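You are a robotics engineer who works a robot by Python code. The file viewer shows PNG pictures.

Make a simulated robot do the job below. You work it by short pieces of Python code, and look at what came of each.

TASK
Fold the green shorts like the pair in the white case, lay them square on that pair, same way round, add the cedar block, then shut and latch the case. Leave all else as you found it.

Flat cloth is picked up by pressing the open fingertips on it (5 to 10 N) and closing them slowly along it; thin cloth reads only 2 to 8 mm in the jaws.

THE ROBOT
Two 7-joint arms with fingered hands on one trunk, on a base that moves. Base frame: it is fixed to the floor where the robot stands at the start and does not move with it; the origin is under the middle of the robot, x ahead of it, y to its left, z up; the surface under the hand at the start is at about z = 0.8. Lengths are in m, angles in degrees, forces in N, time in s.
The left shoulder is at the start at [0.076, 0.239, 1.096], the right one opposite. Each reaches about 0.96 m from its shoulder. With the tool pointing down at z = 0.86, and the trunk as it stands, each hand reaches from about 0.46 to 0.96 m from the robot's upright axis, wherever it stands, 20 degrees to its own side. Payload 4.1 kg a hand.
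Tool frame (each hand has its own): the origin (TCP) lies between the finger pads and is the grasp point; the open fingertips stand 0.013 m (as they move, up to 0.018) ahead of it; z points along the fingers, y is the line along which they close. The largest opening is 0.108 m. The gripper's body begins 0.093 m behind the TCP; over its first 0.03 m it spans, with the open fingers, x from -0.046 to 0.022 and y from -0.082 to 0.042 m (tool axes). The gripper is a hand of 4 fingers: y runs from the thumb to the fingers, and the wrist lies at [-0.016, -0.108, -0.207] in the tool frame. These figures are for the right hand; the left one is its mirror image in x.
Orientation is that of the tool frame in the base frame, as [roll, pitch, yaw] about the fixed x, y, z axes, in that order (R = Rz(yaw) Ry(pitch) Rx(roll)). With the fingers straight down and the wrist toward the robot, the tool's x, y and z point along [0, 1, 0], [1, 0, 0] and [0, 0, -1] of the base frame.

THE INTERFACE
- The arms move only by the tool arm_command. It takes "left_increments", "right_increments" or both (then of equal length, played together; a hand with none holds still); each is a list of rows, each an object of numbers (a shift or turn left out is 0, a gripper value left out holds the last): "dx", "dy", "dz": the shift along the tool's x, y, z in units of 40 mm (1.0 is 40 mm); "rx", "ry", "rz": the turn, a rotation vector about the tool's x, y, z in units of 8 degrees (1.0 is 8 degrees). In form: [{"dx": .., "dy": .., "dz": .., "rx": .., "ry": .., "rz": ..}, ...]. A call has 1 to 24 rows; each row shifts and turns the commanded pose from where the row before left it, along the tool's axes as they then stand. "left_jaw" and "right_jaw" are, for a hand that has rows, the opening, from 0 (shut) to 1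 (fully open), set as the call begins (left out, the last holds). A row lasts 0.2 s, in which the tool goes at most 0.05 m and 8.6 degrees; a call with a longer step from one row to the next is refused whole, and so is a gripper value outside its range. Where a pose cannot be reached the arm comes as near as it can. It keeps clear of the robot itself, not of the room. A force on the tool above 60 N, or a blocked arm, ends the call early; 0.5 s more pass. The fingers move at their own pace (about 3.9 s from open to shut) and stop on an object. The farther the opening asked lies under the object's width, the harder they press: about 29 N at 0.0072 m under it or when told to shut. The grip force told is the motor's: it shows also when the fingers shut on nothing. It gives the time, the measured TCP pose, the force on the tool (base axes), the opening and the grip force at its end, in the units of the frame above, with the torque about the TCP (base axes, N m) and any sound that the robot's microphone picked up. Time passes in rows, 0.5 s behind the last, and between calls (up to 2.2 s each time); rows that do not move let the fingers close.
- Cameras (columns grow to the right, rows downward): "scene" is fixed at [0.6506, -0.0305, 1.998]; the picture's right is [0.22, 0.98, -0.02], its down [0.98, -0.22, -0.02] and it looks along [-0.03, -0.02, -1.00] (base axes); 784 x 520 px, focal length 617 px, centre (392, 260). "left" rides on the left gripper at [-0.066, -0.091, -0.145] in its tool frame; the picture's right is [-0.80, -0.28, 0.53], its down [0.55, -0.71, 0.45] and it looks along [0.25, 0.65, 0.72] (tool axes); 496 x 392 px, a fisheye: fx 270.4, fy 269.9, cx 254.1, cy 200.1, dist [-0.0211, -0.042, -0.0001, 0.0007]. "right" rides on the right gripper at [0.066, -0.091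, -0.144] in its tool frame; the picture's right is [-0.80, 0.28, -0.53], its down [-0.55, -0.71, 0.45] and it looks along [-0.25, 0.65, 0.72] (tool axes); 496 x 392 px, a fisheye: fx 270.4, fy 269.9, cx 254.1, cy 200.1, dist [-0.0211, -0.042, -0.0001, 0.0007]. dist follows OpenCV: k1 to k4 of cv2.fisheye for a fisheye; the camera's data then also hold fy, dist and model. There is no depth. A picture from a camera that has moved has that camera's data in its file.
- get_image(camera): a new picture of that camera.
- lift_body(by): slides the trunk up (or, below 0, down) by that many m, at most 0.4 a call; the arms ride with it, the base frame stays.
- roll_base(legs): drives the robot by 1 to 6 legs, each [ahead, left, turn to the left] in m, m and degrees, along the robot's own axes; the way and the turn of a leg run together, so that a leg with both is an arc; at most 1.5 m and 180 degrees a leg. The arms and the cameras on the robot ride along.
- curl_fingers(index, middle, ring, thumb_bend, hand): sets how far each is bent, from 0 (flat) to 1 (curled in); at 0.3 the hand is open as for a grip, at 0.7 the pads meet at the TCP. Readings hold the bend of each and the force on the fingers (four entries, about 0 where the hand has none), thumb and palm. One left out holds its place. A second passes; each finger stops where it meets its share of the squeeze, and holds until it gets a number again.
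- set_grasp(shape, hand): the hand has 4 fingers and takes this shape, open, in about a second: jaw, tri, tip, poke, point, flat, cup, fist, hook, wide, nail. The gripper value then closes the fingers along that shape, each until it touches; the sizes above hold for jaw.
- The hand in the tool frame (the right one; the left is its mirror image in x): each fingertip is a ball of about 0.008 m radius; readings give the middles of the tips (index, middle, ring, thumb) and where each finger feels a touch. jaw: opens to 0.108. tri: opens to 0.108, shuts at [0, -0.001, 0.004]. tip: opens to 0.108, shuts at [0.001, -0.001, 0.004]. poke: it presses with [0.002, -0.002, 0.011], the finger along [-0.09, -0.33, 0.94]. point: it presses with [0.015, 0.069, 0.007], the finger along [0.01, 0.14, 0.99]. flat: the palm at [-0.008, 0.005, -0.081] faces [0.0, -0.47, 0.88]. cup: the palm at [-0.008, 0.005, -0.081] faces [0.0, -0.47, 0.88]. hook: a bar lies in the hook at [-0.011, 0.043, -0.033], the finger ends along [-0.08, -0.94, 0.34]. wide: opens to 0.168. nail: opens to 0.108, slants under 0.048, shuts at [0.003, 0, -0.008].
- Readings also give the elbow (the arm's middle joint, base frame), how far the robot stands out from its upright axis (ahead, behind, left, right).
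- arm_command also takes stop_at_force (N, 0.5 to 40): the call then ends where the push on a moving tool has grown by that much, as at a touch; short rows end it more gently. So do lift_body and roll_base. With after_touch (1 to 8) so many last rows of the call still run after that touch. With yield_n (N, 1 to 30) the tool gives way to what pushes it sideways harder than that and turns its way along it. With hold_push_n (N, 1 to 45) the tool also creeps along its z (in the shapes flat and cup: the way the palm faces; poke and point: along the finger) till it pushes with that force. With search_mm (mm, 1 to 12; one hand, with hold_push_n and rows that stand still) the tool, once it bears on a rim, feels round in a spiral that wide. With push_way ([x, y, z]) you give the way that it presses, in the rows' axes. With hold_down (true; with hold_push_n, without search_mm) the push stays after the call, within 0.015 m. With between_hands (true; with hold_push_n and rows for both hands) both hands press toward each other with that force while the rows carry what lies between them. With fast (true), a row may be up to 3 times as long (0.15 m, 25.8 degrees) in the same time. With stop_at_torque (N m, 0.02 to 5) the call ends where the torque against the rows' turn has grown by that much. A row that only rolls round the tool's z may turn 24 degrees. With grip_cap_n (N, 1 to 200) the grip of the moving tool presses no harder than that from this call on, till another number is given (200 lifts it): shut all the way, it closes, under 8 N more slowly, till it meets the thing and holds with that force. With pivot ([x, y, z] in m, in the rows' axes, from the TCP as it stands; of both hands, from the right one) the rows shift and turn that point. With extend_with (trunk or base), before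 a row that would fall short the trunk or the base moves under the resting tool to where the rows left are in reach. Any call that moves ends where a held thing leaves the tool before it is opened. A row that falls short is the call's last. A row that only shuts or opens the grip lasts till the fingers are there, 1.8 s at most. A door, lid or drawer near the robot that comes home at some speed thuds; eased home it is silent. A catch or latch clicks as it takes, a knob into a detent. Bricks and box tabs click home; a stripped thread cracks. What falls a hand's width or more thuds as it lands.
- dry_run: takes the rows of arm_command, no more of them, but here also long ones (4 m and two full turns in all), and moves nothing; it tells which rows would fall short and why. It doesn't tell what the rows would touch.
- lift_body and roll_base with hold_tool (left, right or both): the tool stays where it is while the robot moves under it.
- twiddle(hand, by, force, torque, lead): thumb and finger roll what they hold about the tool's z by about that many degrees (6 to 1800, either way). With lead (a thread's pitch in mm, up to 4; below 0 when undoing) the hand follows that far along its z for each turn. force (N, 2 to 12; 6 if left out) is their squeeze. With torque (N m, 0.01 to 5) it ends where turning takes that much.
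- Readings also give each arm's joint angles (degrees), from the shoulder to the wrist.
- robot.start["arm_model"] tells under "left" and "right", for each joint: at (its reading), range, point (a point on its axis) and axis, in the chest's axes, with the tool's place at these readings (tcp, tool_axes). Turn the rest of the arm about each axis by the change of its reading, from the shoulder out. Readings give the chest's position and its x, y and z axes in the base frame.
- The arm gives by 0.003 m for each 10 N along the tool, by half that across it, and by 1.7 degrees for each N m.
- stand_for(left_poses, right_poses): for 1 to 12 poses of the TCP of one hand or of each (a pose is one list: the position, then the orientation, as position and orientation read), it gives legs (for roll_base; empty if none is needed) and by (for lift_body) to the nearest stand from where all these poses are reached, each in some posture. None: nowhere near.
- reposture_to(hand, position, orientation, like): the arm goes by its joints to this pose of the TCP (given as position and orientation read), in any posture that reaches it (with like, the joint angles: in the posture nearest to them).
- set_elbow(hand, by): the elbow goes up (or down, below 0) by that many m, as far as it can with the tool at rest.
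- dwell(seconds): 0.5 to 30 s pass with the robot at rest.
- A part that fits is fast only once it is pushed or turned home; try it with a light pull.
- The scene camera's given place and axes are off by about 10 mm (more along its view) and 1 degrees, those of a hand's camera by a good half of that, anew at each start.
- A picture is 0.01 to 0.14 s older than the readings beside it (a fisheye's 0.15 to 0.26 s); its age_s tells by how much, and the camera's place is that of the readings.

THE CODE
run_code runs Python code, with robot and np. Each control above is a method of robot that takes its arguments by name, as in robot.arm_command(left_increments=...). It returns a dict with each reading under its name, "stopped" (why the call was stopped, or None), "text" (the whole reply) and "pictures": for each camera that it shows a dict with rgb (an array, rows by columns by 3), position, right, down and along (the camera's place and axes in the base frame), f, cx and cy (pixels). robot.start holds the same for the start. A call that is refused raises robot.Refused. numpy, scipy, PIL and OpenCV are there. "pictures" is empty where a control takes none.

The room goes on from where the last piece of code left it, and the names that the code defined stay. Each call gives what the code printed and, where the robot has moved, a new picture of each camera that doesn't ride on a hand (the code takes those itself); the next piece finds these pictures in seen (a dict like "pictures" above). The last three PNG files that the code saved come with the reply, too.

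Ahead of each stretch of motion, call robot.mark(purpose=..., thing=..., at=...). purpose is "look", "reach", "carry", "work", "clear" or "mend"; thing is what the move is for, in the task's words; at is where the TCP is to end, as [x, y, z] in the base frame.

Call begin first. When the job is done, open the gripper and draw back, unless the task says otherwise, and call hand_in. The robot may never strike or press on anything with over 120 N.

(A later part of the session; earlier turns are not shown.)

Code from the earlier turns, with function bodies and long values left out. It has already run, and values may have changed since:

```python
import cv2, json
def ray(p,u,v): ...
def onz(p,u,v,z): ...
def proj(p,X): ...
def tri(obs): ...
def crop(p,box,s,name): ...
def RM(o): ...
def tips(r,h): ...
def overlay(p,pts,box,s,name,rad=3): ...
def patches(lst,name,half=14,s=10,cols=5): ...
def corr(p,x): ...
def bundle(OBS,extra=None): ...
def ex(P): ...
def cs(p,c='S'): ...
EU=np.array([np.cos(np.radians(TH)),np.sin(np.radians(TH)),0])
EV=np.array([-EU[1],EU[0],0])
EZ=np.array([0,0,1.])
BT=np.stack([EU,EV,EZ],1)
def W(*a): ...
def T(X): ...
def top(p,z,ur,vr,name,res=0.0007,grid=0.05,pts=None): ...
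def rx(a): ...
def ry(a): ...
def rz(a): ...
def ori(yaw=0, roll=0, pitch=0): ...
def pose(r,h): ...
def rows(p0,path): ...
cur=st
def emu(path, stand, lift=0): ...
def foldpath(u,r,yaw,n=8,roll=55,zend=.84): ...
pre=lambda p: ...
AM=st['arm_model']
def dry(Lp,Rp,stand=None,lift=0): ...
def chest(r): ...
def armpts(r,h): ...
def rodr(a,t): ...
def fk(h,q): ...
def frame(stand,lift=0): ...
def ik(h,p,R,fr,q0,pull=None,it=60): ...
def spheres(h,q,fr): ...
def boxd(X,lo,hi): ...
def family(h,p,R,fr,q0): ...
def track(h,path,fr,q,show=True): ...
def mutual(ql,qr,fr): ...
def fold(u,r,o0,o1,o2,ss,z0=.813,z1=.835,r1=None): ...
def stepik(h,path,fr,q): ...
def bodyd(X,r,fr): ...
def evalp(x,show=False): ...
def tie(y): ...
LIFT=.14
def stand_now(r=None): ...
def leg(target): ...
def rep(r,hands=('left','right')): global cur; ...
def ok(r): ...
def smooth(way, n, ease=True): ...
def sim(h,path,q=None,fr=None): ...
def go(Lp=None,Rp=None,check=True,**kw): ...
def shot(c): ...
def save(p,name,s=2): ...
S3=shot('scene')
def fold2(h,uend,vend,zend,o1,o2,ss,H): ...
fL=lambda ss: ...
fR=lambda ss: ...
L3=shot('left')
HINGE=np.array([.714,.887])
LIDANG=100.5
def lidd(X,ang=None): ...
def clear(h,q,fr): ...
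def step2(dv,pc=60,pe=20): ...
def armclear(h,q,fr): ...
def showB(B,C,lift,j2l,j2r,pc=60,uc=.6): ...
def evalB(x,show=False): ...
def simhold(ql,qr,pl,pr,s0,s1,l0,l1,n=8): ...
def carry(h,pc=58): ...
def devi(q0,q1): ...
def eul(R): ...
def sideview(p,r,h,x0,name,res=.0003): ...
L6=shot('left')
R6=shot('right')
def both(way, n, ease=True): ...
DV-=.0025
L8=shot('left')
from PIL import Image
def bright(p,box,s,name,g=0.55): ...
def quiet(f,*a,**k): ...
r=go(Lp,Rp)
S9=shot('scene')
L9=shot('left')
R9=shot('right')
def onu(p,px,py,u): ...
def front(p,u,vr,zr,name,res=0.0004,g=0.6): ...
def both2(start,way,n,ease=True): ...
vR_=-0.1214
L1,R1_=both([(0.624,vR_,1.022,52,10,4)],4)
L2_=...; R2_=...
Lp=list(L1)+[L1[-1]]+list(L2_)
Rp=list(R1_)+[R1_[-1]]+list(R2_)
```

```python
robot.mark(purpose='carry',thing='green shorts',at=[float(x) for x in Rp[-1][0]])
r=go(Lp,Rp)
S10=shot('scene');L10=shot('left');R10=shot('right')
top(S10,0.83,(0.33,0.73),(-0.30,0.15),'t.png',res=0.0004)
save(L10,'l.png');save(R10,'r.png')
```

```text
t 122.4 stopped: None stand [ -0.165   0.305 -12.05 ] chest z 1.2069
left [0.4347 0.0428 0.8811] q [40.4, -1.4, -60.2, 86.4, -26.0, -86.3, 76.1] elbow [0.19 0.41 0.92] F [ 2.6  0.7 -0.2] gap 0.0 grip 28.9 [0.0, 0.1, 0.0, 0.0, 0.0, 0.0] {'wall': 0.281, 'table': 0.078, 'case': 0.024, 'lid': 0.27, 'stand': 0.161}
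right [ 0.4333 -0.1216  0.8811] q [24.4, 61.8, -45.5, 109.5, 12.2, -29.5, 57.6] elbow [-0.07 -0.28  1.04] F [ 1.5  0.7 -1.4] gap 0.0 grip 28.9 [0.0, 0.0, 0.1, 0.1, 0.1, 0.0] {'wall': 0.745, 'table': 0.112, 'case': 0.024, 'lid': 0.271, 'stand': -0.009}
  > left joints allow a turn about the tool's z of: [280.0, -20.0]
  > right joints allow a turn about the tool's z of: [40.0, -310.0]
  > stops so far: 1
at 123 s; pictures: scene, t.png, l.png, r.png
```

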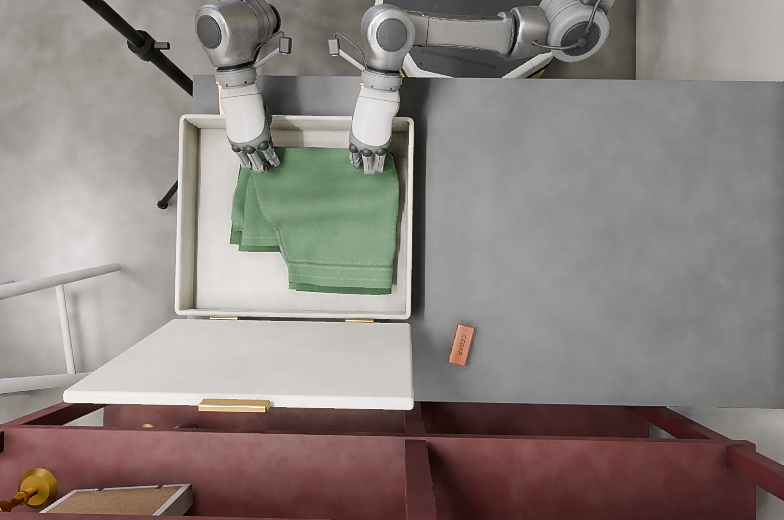

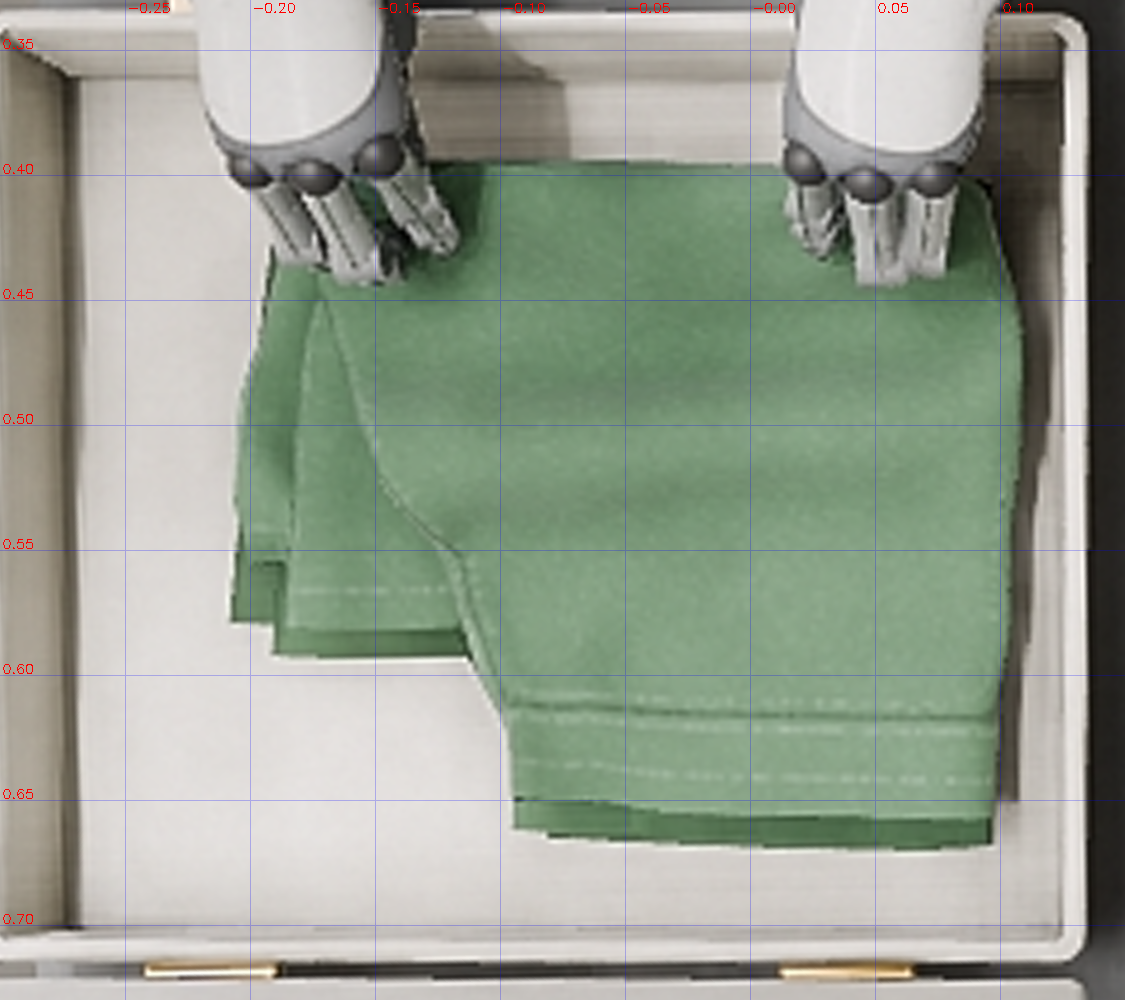

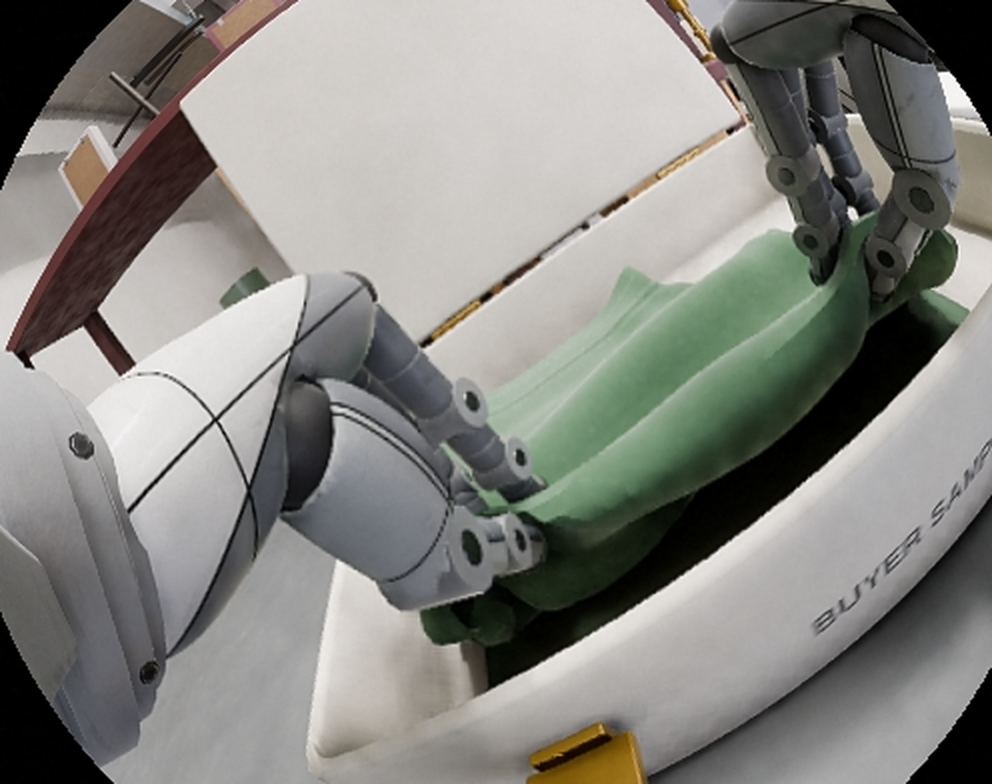

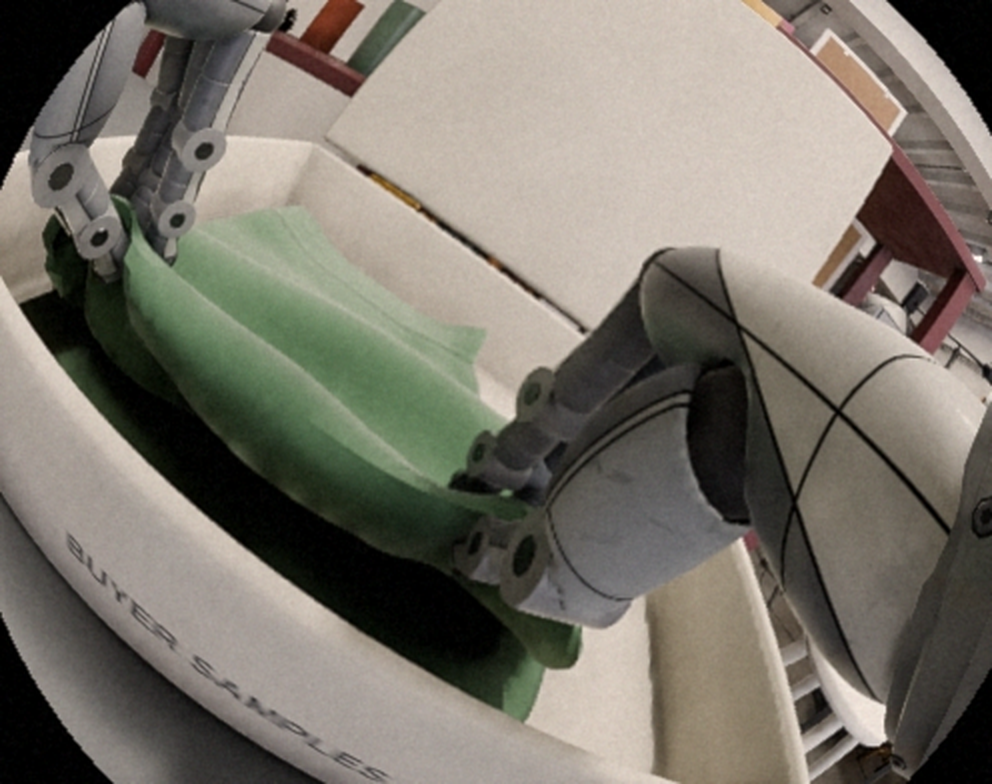

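```python
print(cur['text'])
for h in ('left',):
    m=AM[h] if h in AM else AM
    print(m)
print(fk('left',np.array(cur['left_joint angles'])))
print(chest(cur)); print(frame((-0.165,0.305,-12.05),0))
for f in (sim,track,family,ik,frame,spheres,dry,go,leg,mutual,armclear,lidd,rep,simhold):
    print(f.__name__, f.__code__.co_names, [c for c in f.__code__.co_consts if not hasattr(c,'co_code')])
print(HINGE,LIDANG,LIFT)
```

```text
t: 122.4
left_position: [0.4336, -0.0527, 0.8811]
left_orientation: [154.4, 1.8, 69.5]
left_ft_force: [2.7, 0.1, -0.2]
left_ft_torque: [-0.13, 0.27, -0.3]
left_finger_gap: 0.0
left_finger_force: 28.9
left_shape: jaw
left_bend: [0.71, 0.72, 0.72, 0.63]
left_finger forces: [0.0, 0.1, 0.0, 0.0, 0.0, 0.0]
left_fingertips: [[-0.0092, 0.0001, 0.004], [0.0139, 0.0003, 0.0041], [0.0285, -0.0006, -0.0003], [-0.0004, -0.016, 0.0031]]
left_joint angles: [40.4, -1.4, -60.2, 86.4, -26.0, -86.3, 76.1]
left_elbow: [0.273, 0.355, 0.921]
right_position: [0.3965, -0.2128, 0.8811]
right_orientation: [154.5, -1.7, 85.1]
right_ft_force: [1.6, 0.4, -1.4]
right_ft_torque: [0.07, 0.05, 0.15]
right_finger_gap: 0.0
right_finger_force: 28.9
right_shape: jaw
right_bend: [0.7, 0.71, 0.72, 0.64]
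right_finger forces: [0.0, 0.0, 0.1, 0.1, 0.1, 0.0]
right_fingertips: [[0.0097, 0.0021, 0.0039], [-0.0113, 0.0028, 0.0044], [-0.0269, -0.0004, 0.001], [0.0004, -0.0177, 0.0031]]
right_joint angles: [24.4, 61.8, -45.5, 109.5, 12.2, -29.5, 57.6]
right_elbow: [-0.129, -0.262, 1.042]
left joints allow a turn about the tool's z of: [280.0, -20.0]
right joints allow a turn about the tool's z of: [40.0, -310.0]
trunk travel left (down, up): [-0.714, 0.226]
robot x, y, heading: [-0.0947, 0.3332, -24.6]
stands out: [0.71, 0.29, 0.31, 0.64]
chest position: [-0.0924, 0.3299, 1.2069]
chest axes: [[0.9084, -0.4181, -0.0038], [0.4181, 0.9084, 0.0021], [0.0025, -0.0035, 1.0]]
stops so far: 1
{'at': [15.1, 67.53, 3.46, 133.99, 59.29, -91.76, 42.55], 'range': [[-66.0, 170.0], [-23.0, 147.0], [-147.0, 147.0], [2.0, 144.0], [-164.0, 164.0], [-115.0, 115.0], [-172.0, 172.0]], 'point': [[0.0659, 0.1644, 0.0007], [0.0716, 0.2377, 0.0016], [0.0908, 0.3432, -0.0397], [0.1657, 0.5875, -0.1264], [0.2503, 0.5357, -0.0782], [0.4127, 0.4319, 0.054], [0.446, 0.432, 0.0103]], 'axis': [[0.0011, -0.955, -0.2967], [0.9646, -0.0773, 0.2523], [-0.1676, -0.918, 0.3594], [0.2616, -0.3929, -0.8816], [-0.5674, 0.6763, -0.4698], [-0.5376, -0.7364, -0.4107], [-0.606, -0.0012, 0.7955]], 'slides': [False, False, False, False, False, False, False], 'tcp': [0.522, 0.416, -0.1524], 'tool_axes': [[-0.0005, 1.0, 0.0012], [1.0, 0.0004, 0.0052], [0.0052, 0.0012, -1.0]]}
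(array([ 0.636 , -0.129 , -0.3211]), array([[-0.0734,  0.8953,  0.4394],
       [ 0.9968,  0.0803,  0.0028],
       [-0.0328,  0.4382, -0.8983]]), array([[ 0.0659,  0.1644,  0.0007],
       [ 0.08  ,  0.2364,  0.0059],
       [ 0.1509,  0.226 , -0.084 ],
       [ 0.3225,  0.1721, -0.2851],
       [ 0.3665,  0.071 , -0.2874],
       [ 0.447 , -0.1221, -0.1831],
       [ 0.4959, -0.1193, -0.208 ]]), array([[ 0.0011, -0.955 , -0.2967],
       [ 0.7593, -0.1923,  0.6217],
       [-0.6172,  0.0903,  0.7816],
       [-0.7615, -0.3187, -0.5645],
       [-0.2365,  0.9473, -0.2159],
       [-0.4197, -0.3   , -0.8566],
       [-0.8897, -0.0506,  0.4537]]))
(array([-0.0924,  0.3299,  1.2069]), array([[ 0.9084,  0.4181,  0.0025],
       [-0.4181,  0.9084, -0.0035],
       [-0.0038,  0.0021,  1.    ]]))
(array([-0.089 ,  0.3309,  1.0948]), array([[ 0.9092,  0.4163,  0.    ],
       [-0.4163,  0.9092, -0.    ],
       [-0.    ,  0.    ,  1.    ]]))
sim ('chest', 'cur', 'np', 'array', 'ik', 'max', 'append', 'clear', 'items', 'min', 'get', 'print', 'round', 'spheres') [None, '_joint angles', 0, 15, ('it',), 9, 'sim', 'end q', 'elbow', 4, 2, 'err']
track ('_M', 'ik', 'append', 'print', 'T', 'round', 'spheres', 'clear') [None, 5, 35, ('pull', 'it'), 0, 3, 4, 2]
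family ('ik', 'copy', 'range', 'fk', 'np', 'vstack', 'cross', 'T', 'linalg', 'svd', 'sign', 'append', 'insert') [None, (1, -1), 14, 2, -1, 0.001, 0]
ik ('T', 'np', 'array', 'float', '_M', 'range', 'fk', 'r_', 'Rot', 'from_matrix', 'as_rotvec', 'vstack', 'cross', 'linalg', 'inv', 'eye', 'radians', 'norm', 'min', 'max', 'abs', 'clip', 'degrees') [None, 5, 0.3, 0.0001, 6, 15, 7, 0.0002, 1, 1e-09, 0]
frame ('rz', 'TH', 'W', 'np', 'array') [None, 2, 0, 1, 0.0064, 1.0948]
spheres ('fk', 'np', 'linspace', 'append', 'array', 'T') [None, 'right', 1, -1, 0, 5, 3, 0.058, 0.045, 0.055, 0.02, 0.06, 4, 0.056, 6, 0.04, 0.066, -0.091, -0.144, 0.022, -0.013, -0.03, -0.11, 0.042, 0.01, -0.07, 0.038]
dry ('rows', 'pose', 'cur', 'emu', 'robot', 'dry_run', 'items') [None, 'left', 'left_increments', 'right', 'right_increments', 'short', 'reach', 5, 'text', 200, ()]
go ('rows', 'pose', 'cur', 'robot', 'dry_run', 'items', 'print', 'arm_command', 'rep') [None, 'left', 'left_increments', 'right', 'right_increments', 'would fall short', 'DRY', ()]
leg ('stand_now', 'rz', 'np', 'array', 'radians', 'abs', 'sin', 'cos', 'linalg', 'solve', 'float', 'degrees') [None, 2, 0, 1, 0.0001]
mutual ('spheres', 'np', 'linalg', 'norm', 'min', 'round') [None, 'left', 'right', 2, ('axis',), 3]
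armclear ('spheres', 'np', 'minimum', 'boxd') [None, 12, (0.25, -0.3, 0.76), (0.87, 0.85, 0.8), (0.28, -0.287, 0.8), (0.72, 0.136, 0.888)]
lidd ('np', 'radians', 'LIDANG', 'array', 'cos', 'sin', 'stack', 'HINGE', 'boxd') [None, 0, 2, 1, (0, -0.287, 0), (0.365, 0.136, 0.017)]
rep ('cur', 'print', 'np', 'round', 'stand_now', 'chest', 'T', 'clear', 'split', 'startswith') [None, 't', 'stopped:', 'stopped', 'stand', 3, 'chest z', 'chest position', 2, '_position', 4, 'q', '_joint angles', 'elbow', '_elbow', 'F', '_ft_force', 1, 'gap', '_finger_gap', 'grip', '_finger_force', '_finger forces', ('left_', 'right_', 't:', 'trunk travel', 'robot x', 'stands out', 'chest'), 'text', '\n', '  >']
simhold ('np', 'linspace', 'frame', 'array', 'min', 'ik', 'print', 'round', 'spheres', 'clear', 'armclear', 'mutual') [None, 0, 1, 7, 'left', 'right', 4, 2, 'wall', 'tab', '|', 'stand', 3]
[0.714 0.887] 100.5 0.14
at 123 s; pictures: none, as the robot has not moved
```

```python
def side(p,u,vr,zr,res=0.0003,g=1.0,step=0.02):
    vs=np.arange(vr[1],vr[0],-res); zs=np.arange(zr[1],zr[0],-res)
    V,Zz=np.meshgrid(vs,zs)
    X=u*EU[None,:]+V.reshape(-1,1)*EV[None,:]+Zz.reshape(-1,1)*EZ[None,:]
    uv=np.array(proj(p,X)).reshape(V.shape+(2,)).astype(np.float32)
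    im=cv2.remap(p['rgb'],uv[...,0],uv[...,1],cv2.INTER_CUBIC)
    im=((im/255.)**g*255).astype(np.uint8).copy()
    for vv in np.arange(np.ceil(vr[0]/step)*step,vr[1],step):
        x=int((vr[1]-vv)/res); cv2.line(im,(x,0),(x,12),(0,0,255),1); cv2.putText(im,'%.2f'%vv,(x+2,24),0,0.4,(0,0,255),1)
    for zz in np.arange(np.ceil(zr[0]/0.01)*0.01,zr[1],0.01):
        y=int((zr[1]-zz)/res); cv2.line(im,(0,y),(12,y),(0,0,255),1); cv2.putText(im,'%.2f'%zz,(14,y+4),0,0.4,(0,0,255),1)
    return im
ims=[side(p,0.795,(-0.16,0.16),(1.21,1.30)) for p in (L6,R6,L9,R9)]
Image.fromarray(np.vstack(ims)).save('tab.png')
top(S10,1.265,(0.74,0.86),(-0.31,0.16),'t.png',res=0.0003,grid=0.02)
```

```text
at 123 s; pictures: tab.png, t.png
```

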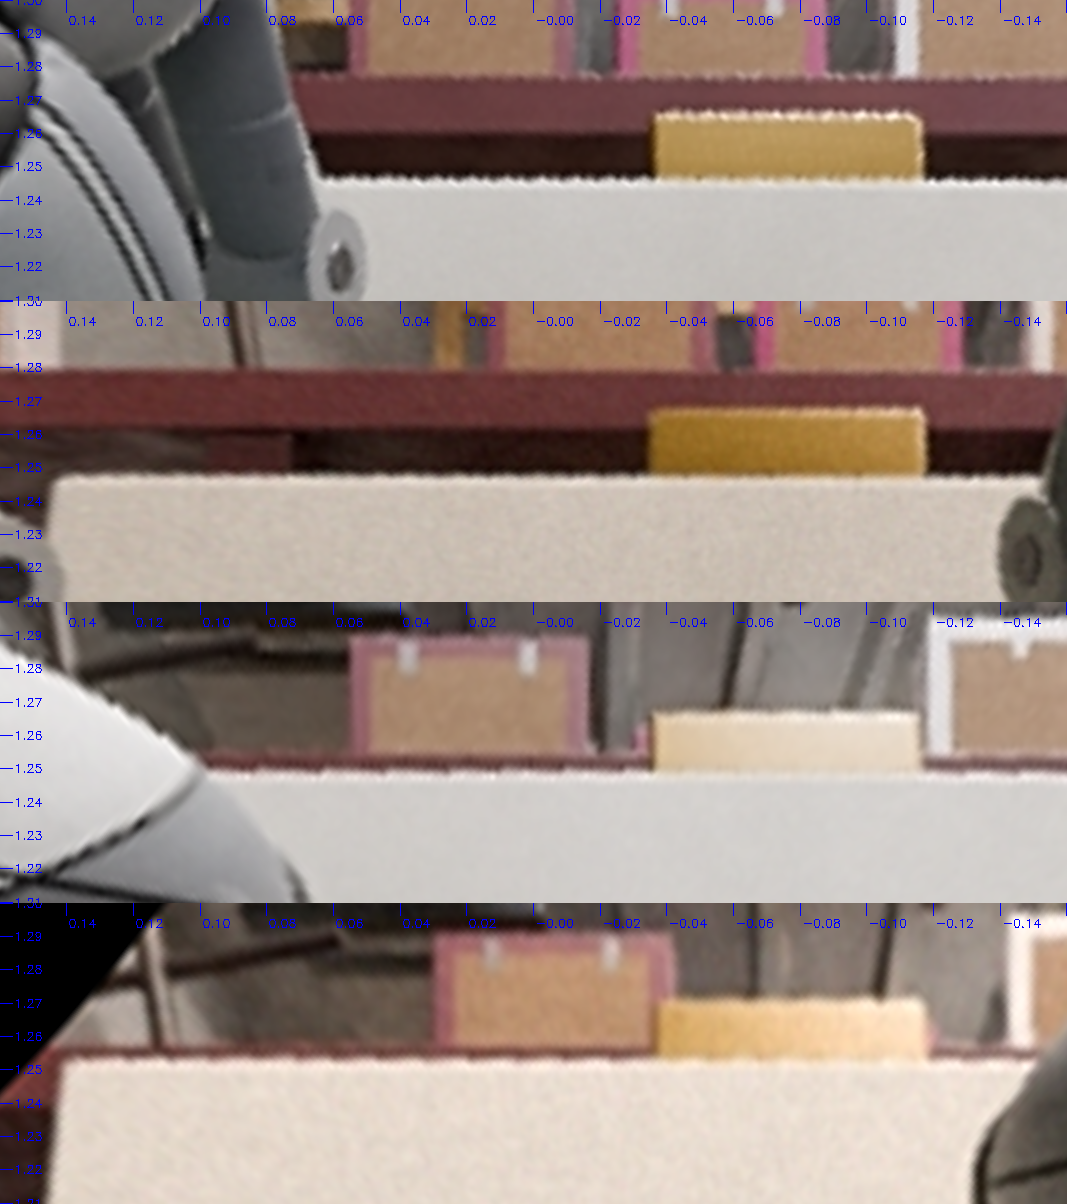

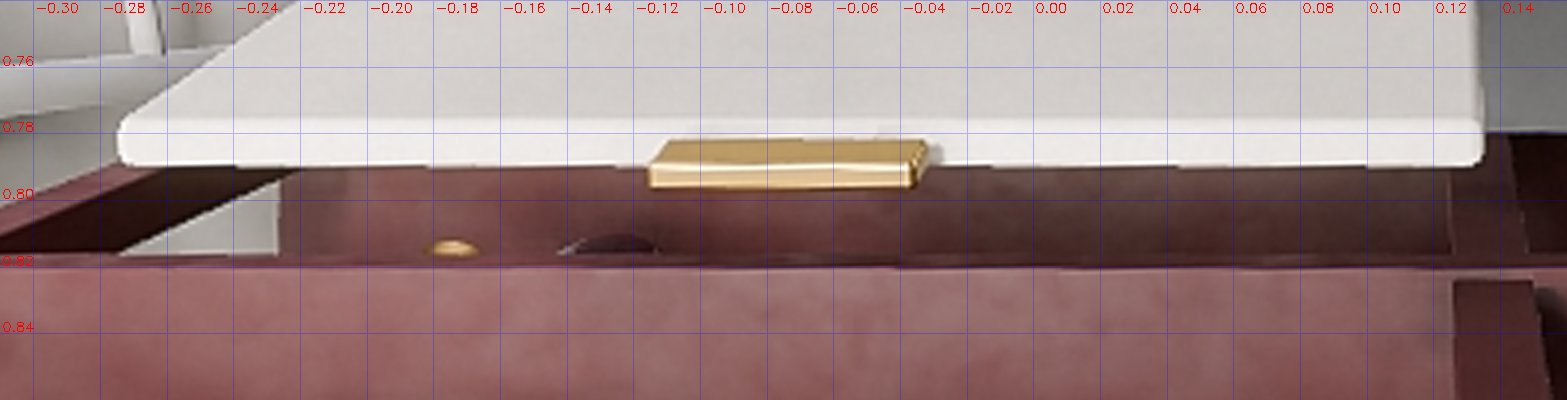

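```python
names=['L2','R2','L3','R3','L4','R4','L5','R5','L7','R7','L10','R10','Lr','Ls','Rs','LB','Lc','Rc']
good=[]
for n_ in names:
    p=globals()[n_]
    if not isinstance(p,dict) or 'rgb' not in p: continue
    for nm,X in (('l',W(0.315,0.05,0.85)),('r',W(0.315,-0.2,0.85))):
        uv=np.array(proj(p,X[None,:])).ravel()
        d=np.dot(X-np.array(p['position']),p['along'])
        if d>0 and 0<uv[0]<496 and 0<uv[1]<392: 
            print(n_,nm,np.round(T(np.array(p['position'])),3),np.round(uv)); good.append((n_,nm,uv))
tiles=[]
for n_,nm,uv in good:
    p=globals()[n_]; x0=int(np.clip(uv[0]-50,0,396)); y0=int(np.clip(uv[1]-50,0,292))
    t=cv2.resize(p['rgb'][y0:y0+100,x0:x0+100],(400,400),interpolation=cv2.INTER_CUBIC).copy()
    cv2.putText(t,'%s %s %d %d'%(n_,nm,x0,y0),(5,15),0,0.5,(255,0,0),1); tiles.append(t)
while len(tiles)%4: tiles.append(np.zeros((400,400,3),np.uint8))
Image.fromarray(np.vstack([np.hstack(tiles[i:i+4]) for i in range(0,len(tiles),4)])).save('lat.png')
top(S3,0.85,(0.24,0.40),(-0.31,0.16),'t.png',res=0.0003,grid=0.02)
```

```text
L3 l [0.227 0.265 1.084] [474.  75.]
at 123 s; pictures: lat.png, t.png
```

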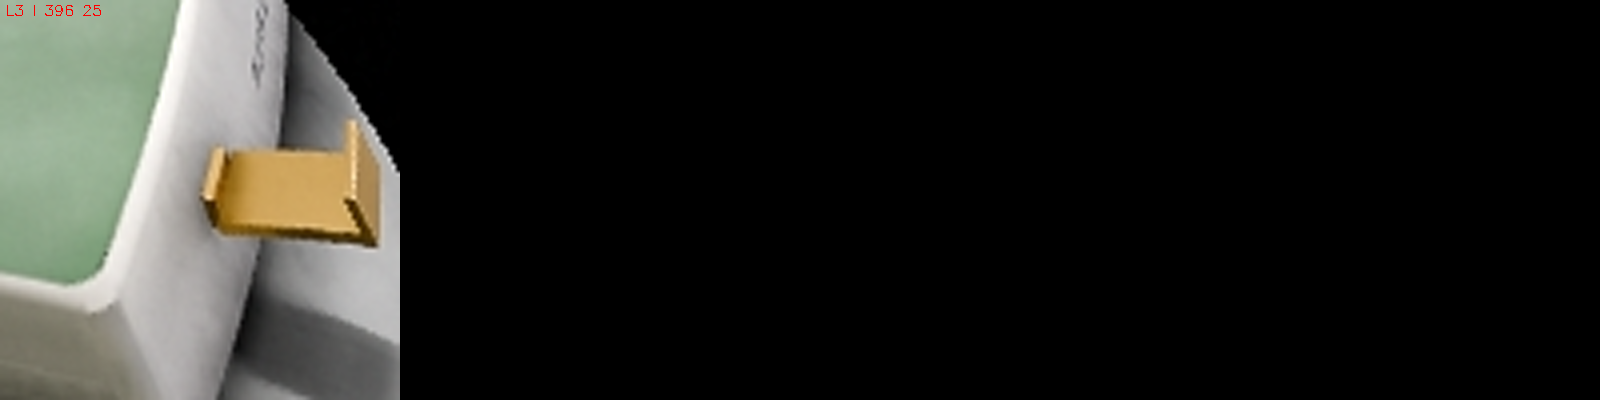

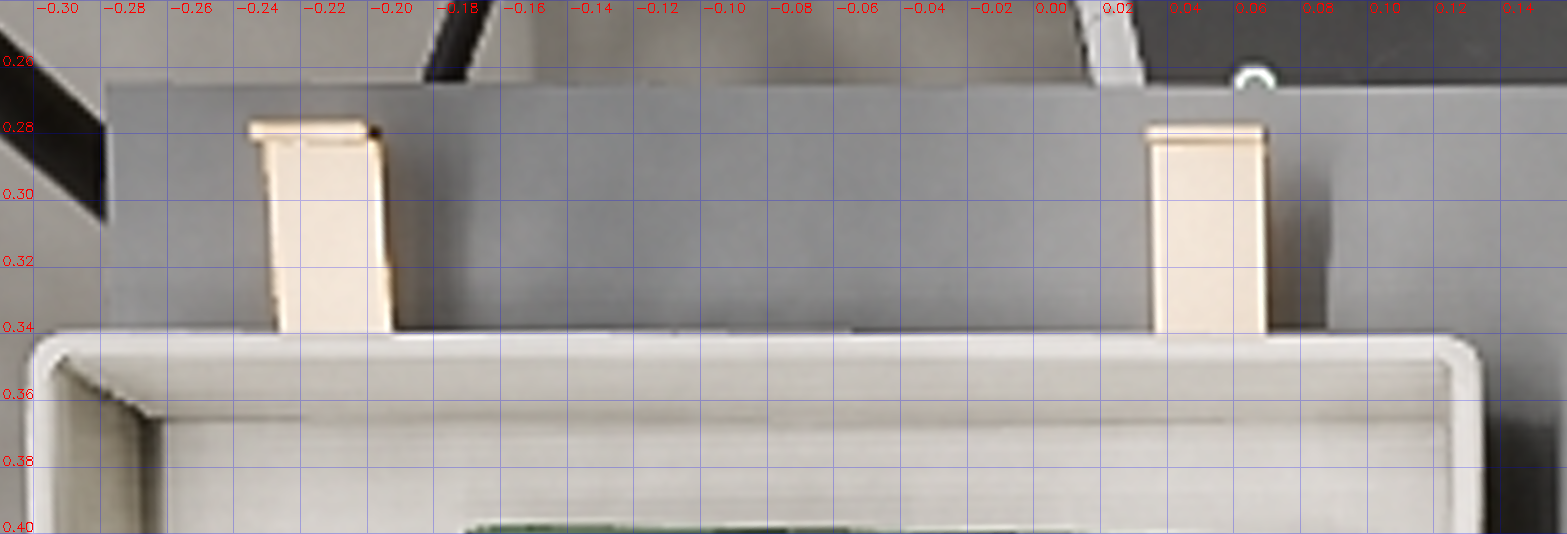

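```python
def prof(p,v,ur,zr,res=0.0002,g=1.0,step=0.01):
    us=np.arange(ur[0],ur[1],res); zs=np.arange(zr[1],zr[0],-res)
    U,Zz=np.meshgrid(us,zs)
    X=U.reshape(-1,1)*EU[None,:]+v*EV[None,:]+Zz.reshape(-1,1)*EZ[None,:]
    uv=np.array(proj(p,X)).reshape(U.shape+(2,)).astype(np.float32)
    im=cv2.remap(p['rgb'],uv[...,0],uv[...,1],cv2.INTER_CUBIC)
    im=((im/255.)**g*255).astype(np.uint8).copy()
    for uu in np.arange(np.ceil(ur[0]/step)*step,ur[1],step):
        x=int((uu-ur[0])/res); cv2.line(im,(x,0),(x,12),(0,0,255),1); cv2.putText(im,'%.2f'%uu,(x+2,24),0,0.4,(0,0,255),1)
    for zz in np.arange(np.ceil(zr[0]/step)*step,zr[1],step):
        y=int((zr[1]-zz)/res); cv2.line(im,(0,y),(12,y),(0,0,255),1); cv2.putText(im,'%.2f'%zz,(14,y+4),0,0.4,(0,0,255),1)
    return im
a=prof(L3,0.070,(0.25,0.39),(0.79,0.93)); b=prof(L3,0.035,(0.25,0.39),(0.79,0.93))
Image.fromarray(np.hstack([a,b])).save('p.png')
ims=[side(p,0.345,(-0.0,0.14),(0.80,0.90),res=0.0002) for p in (L10,L8)]
Image.fromarray(np.hstack(ims)).save('q.png')
print(T(np.array(L10['position'])),T(np.array(S10['position'])))
```

```text
[ 0.2738 -0.0003  0.9786] [0.6374 0.1233 1.9824]
at 123 s; pictures: p.png, q.png
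```

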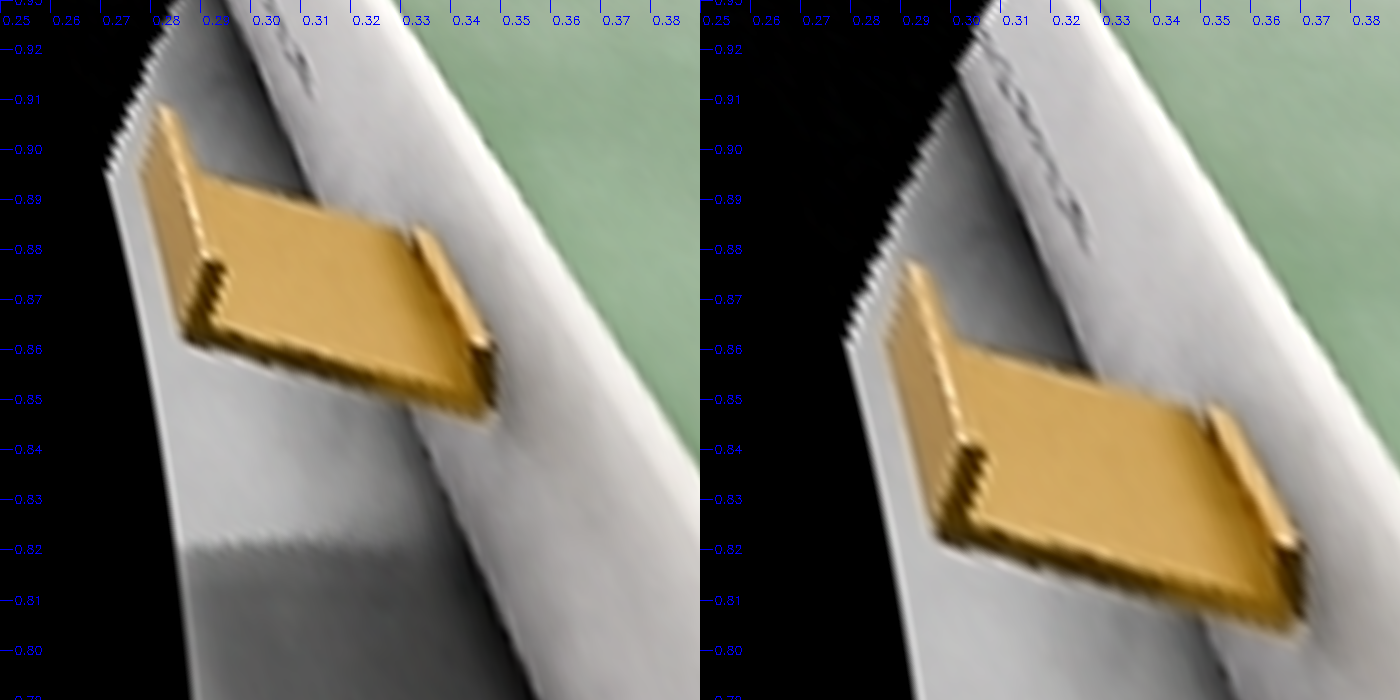

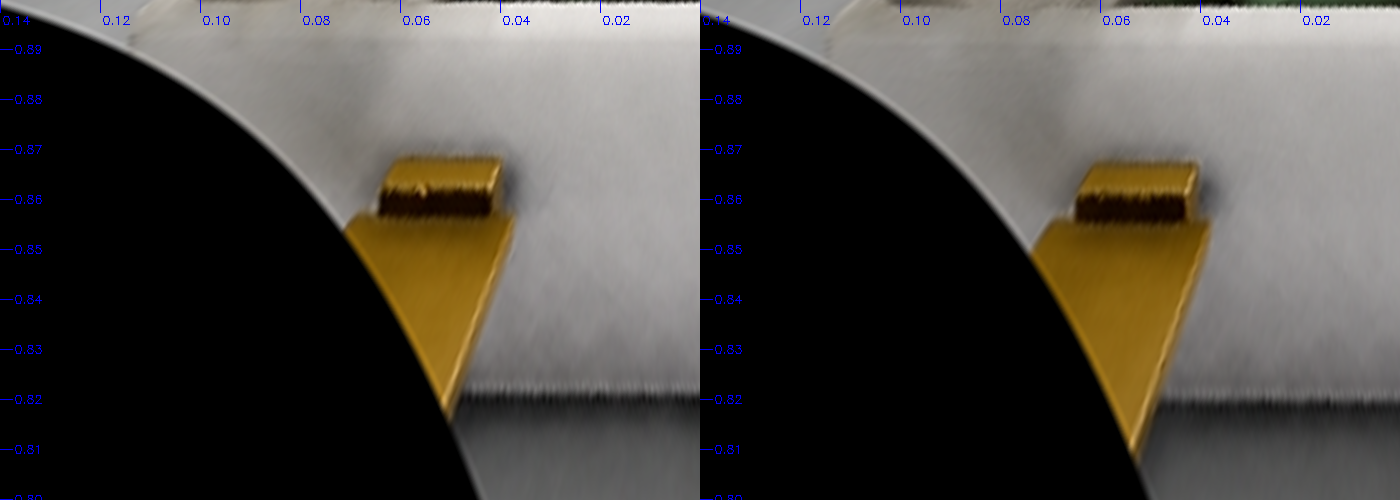

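```python
pL,RL=pose(cur,'left'); pR,RR=pose(cur,'right')
def retreat(p,R):
    a=p+W(-0.012,0,0.022)-W(0,0,0); b=p+W(-0.05,0,0.10)
    return [(p,R)]*5+list(smooth([(p,R),(a,R),(b,R)],8))
Lp=retreat(pL,RL); Rp=retreat(pR,RR)
a=sim('left',Lp); b=sim('right',Rp)
print(T(Lp[-1][0]),T(Rp[-1][0]))
print(np.round(spheres('right',b[-1],chest(cur))[0],3))
```

```text
sim left end q [  44.   -5.  -57.   99.  -25. -101.   67.] elbow [0.19 0.37 0.94] err 0.0001 {'wall': 0.281, 'table': 0.078, 'case': 0.022, 'lid': 0.266, 'stand': 0.085}
sim right end q [ 25.  76. -42. 125.  19. -35.  62.] elbow [-0.1  -0.32  1.12] err 0.0002 {'wall': 0.746, 'table': 0.11, 'case': 0.022, 'lid': 0.268, 'stand': -0.02}
[0.3847 0.0428 0.9811] [ 0.3833 -0.1216  0.9811]
[[-0.139  0.051  1.208]
 [-0.13  -0.042  1.187]
 [-0.121 -0.135  1.165]
 [-0.111 -0.228  1.143]
 [-0.102 -0.321  1.121]
 [-0.089 -0.329  1.163]
 [-0.108 -0.317  1.102]
 [-0.003 -0.279  1.098]
 [ 0.041 -0.244  1.092]
 [ 0.085 -0.21   1.086]
 [ 0.129 -0.175  1.08 ]
 [ 0.173 -0.141  1.074]
 [ 0.201 -0.166  1.121]
 [ 0.249 -0.159  1.095]
 [ 0.232 -0.078  1.074]
 [ 0.312 -0.147  1.067]
 [ 0.364 -0.139  1.048]]
at 123 s; pictures: none, as the robot has not moved
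```

```python
Lp,Rp=both([(0.417,-0.1214,0.905,26,-2,8),(0.402,-0.118,0.932,30,-2,8),(0.398,-0.108,0.955,35,-2,8)],8)
Lp=[pose(cur,'left')]*5+list(Lp); Rp=[pose(cur,'right')]*5+list(Rp)
a=sim('left',Lp); b=sim('right',Rp)
print(np.round(spheres('right',b[-1],chest(cur))[0][3:7],3))
# thumb outline (opened 0.3) against near rim
out_=[(-0.043,0.004),(-0.05,-0.02),(-0.062,-0.045),(-0.06,-0.07),(-0.056,-0.09)]
for p,R in Rp[4:]:
    P_=np.array([T(p+R@np.array([0,y,z])) for y,z in out_])
    print(np.round(boxd(P_,(0.35,-0.3,0.8),(0.36,0.14,0.887)),3))
```

```text
sim left end q [ 41.  -0. -63.  97. -34. -94.  74.] elbow [0.19 0.41 0.92] err 0.0002 {'wall': 0.281, 'table': 0.076, 'case': 0.022, 'lid': 0.266, 'stand': 0.137}
sim right end q [ 15.  63. -35. 120.   3. -30.  62.] elbow [-0.11 -0.29  1.03] err 0.0002 {'wall': 0.745, 'table': 0.11, 'case': 0.022, 'lid': 0.268, 'stand': -0.011}
[[-0.122 -0.204  1.077]
 [-0.115 -0.29   1.033]
 [-0.101 -0.308  1.072]
 [-0.121 -0.281  1.016]]
[0.036 0.02  0.008 0.031 0.051]
[0.033 0.016 0.013 0.037 0.057]
[0.027 0.011 0.021 0.045 0.066]
[0.02  0.014 0.032 0.057 0.077]
[0.015 0.024 0.043 0.068 0.089]
[0.019 0.034 0.055 0.08  0.1  ]
[0.028 0.043 0.063 0.088 0.109]
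[0.035 0.051 0.07  0.095 0.115]
[0.04  0.056 0.074 0.099 0.119]
at 123 s; pictures: none, as the robot has not moved
```

```python
robot.mark(purpose='clear',thing='green shorts',at=[float(x) for x in Rp[-1][0]])
r=go(Lp,Rp,left_jaw=0.28,right_jaw=0.28)
S11=shot('scene');L11=shot('left');R11=shot('right')
top(S11,0.83,(0.33,0.73),(-0.30,0.15),'t.png',res=0.0004)
save(L11,'l.png');save(R11,'r.png')
```

```text
t 126.2 stopped: None stand [ -0.165   0.305 -12.05 ] chest z 1.2074
left [0.3996 0.0575 0.9548] q [43.1, 1.5, -65.6, 98.2, -31.8, -95.9, 76.8] elbow [0.21 0.42 0.93] F [ 1.8  1.1 -4.1] gap 0.0311 grip 0.0 [0.1, 0.1, 0.1, 0.0, 0.0, 0.1] {'wall': 0.281, 'table': 0.078, 'case': 0.094, 'lid': 0.328, 'stand': 0.138}
right [ 0.3974 -0.1083  0.9547] q [14.5, 63.3, -33.7, 120.2, 3.5, -28.9, 61.8] elbow [-0.12 -0.29  1.03] F [ 0.5  0.  -0.8] gap 0.0296 grip 0.1 [0.0, 0.0, 0.1, 0.0, 0.0, 0.0] {'wall': 0.745, 'table': 0.182, 'case': 0.094, 'lid': 0.33, 'stand': 0.001}
  > left joints allow a turn about the tool's z of: [260.0, -30.0]
  > right joints allow a turn about the tool's z of: [40.0, -300.0]
  > stops so far: 1
at 126 s; pictures: scene, t.png, l.png, r.png
```

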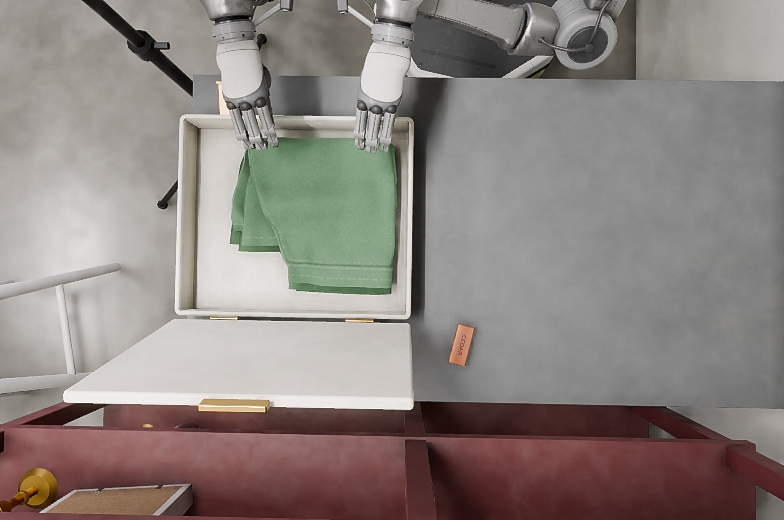

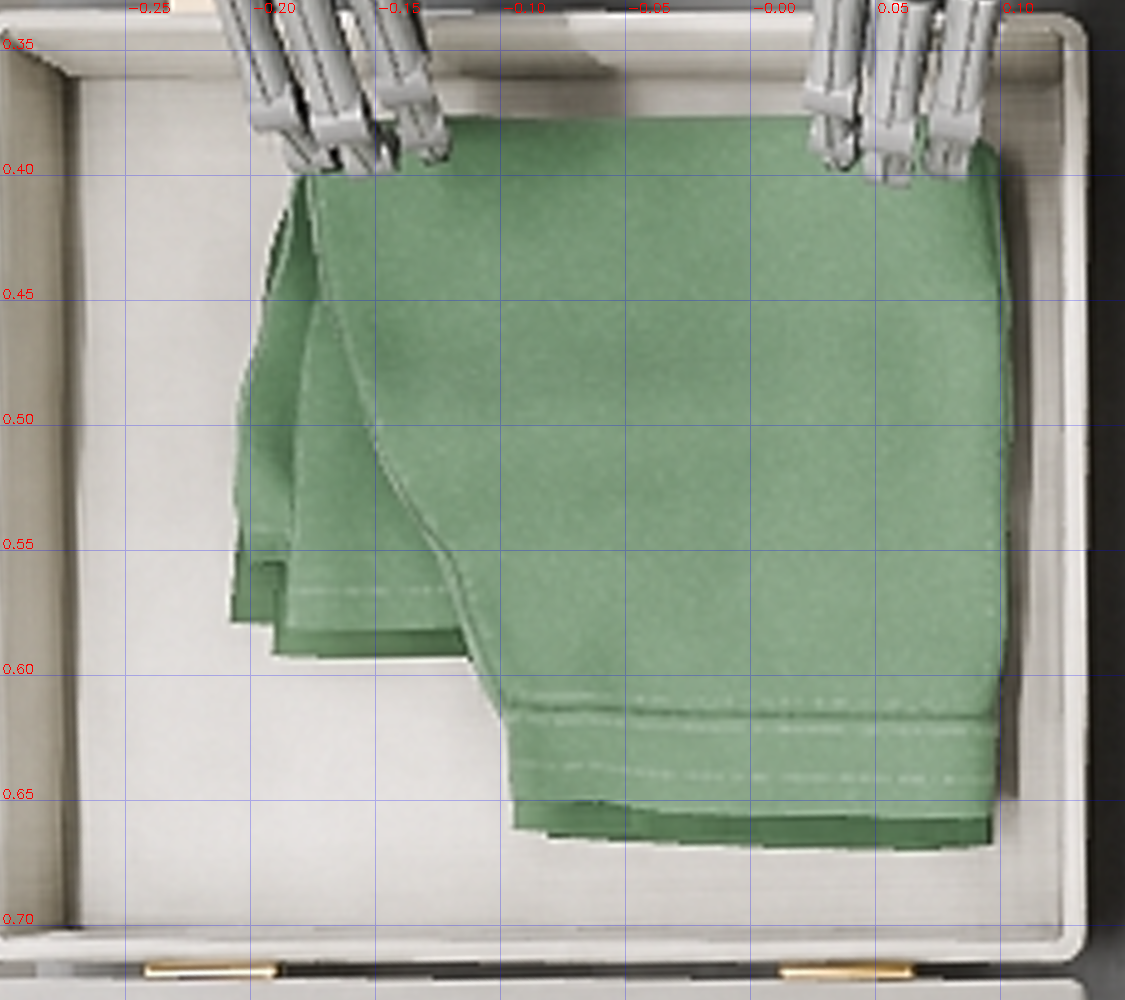

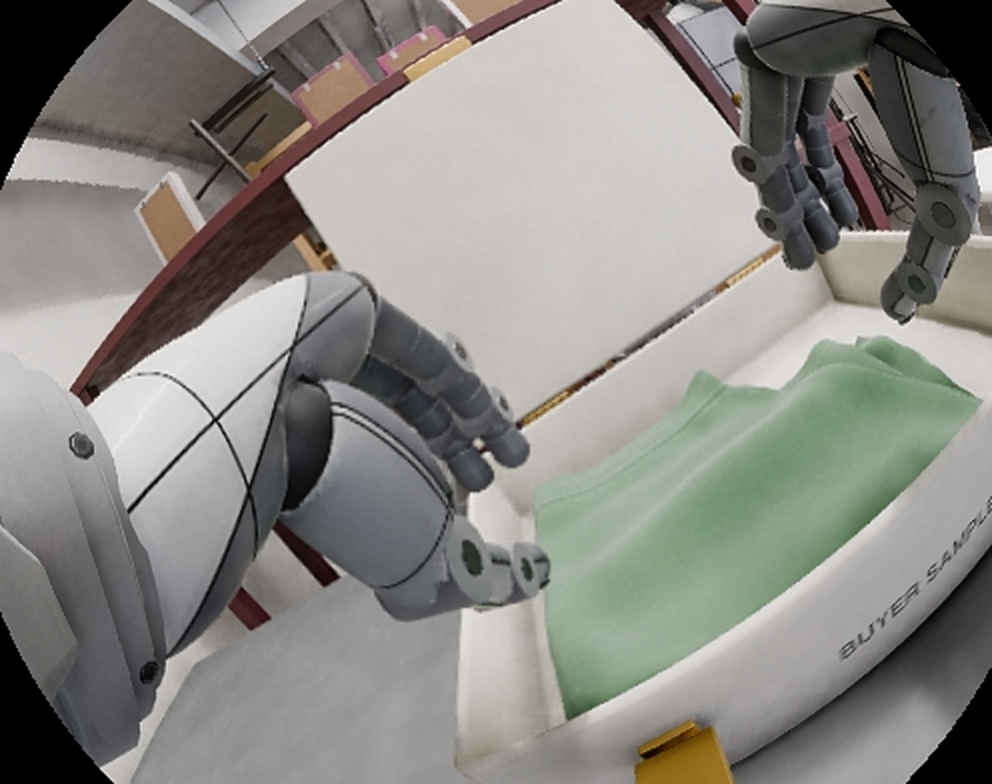

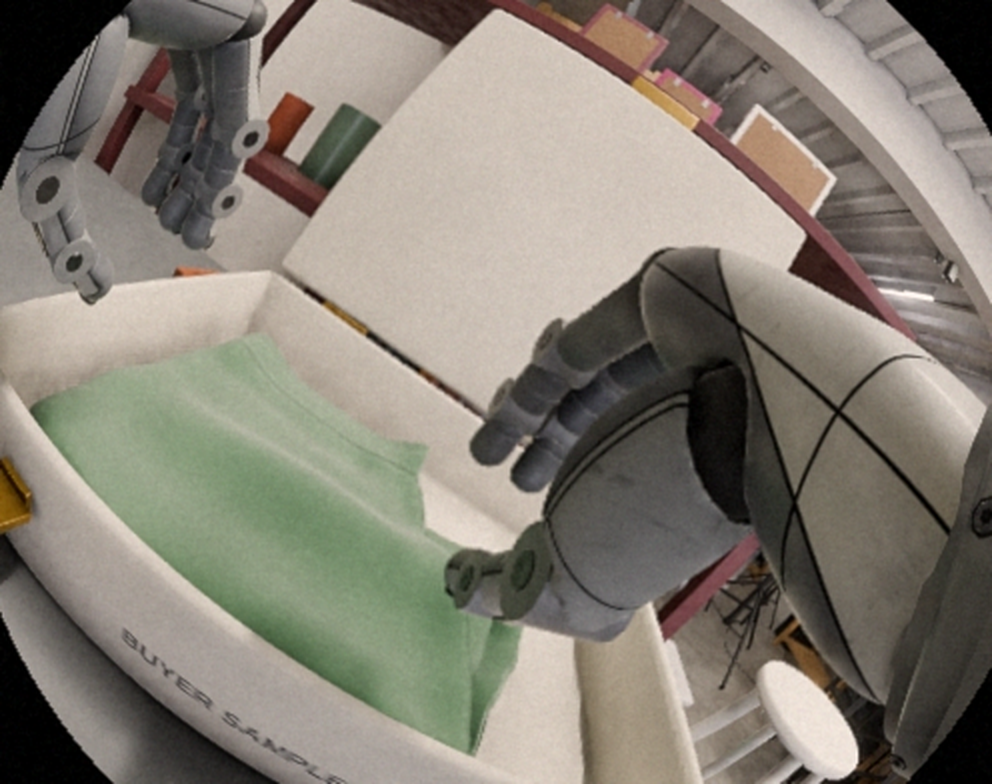

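```python
from PIL import ImageDraw
# outline of the top layer in the scene picture, placed at trial heights and drawn into the hand pictures
outl=[(0.40,-0.176),(0.425,-0.171),(0.45,-0.166),(0.50,-0.151),(0.55,-0.124),(0.60,-0.104),(0.649,-0.094),(0.657,0.097),(0.6,0.10),(0.5,0.105),(0.45,0.103),(0.42,0.10),(0.39,0.096)]
pix=[np.array(proj(S11,W(u,v,0.83)[None,:])).ravel() for u,v in outl]
for nm,p in (('l',L11),('r',R11)):
    im=Image.fromarray(p['rgb']).resize((1488,1176),Image.LANCZOS); d=ImageDraw.Draw(im)
    for z,col in ((0.83,'blue'),(0.85,'yellow'),(0.87,'red')):
        for px_ in pix:
            X=onz(S11,px_[0],px_[1],z); uv=np.array(proj(p,np.array(X)[None,:])).ravel()*3+1
            d.ellipse([uv[0]-3,uv[1]-3,uv[0]+3,uv[1]+3],fill=col)
    im.save(nm+'.png')
```

```text
at 126 s; pictures: l.png, r.png
```

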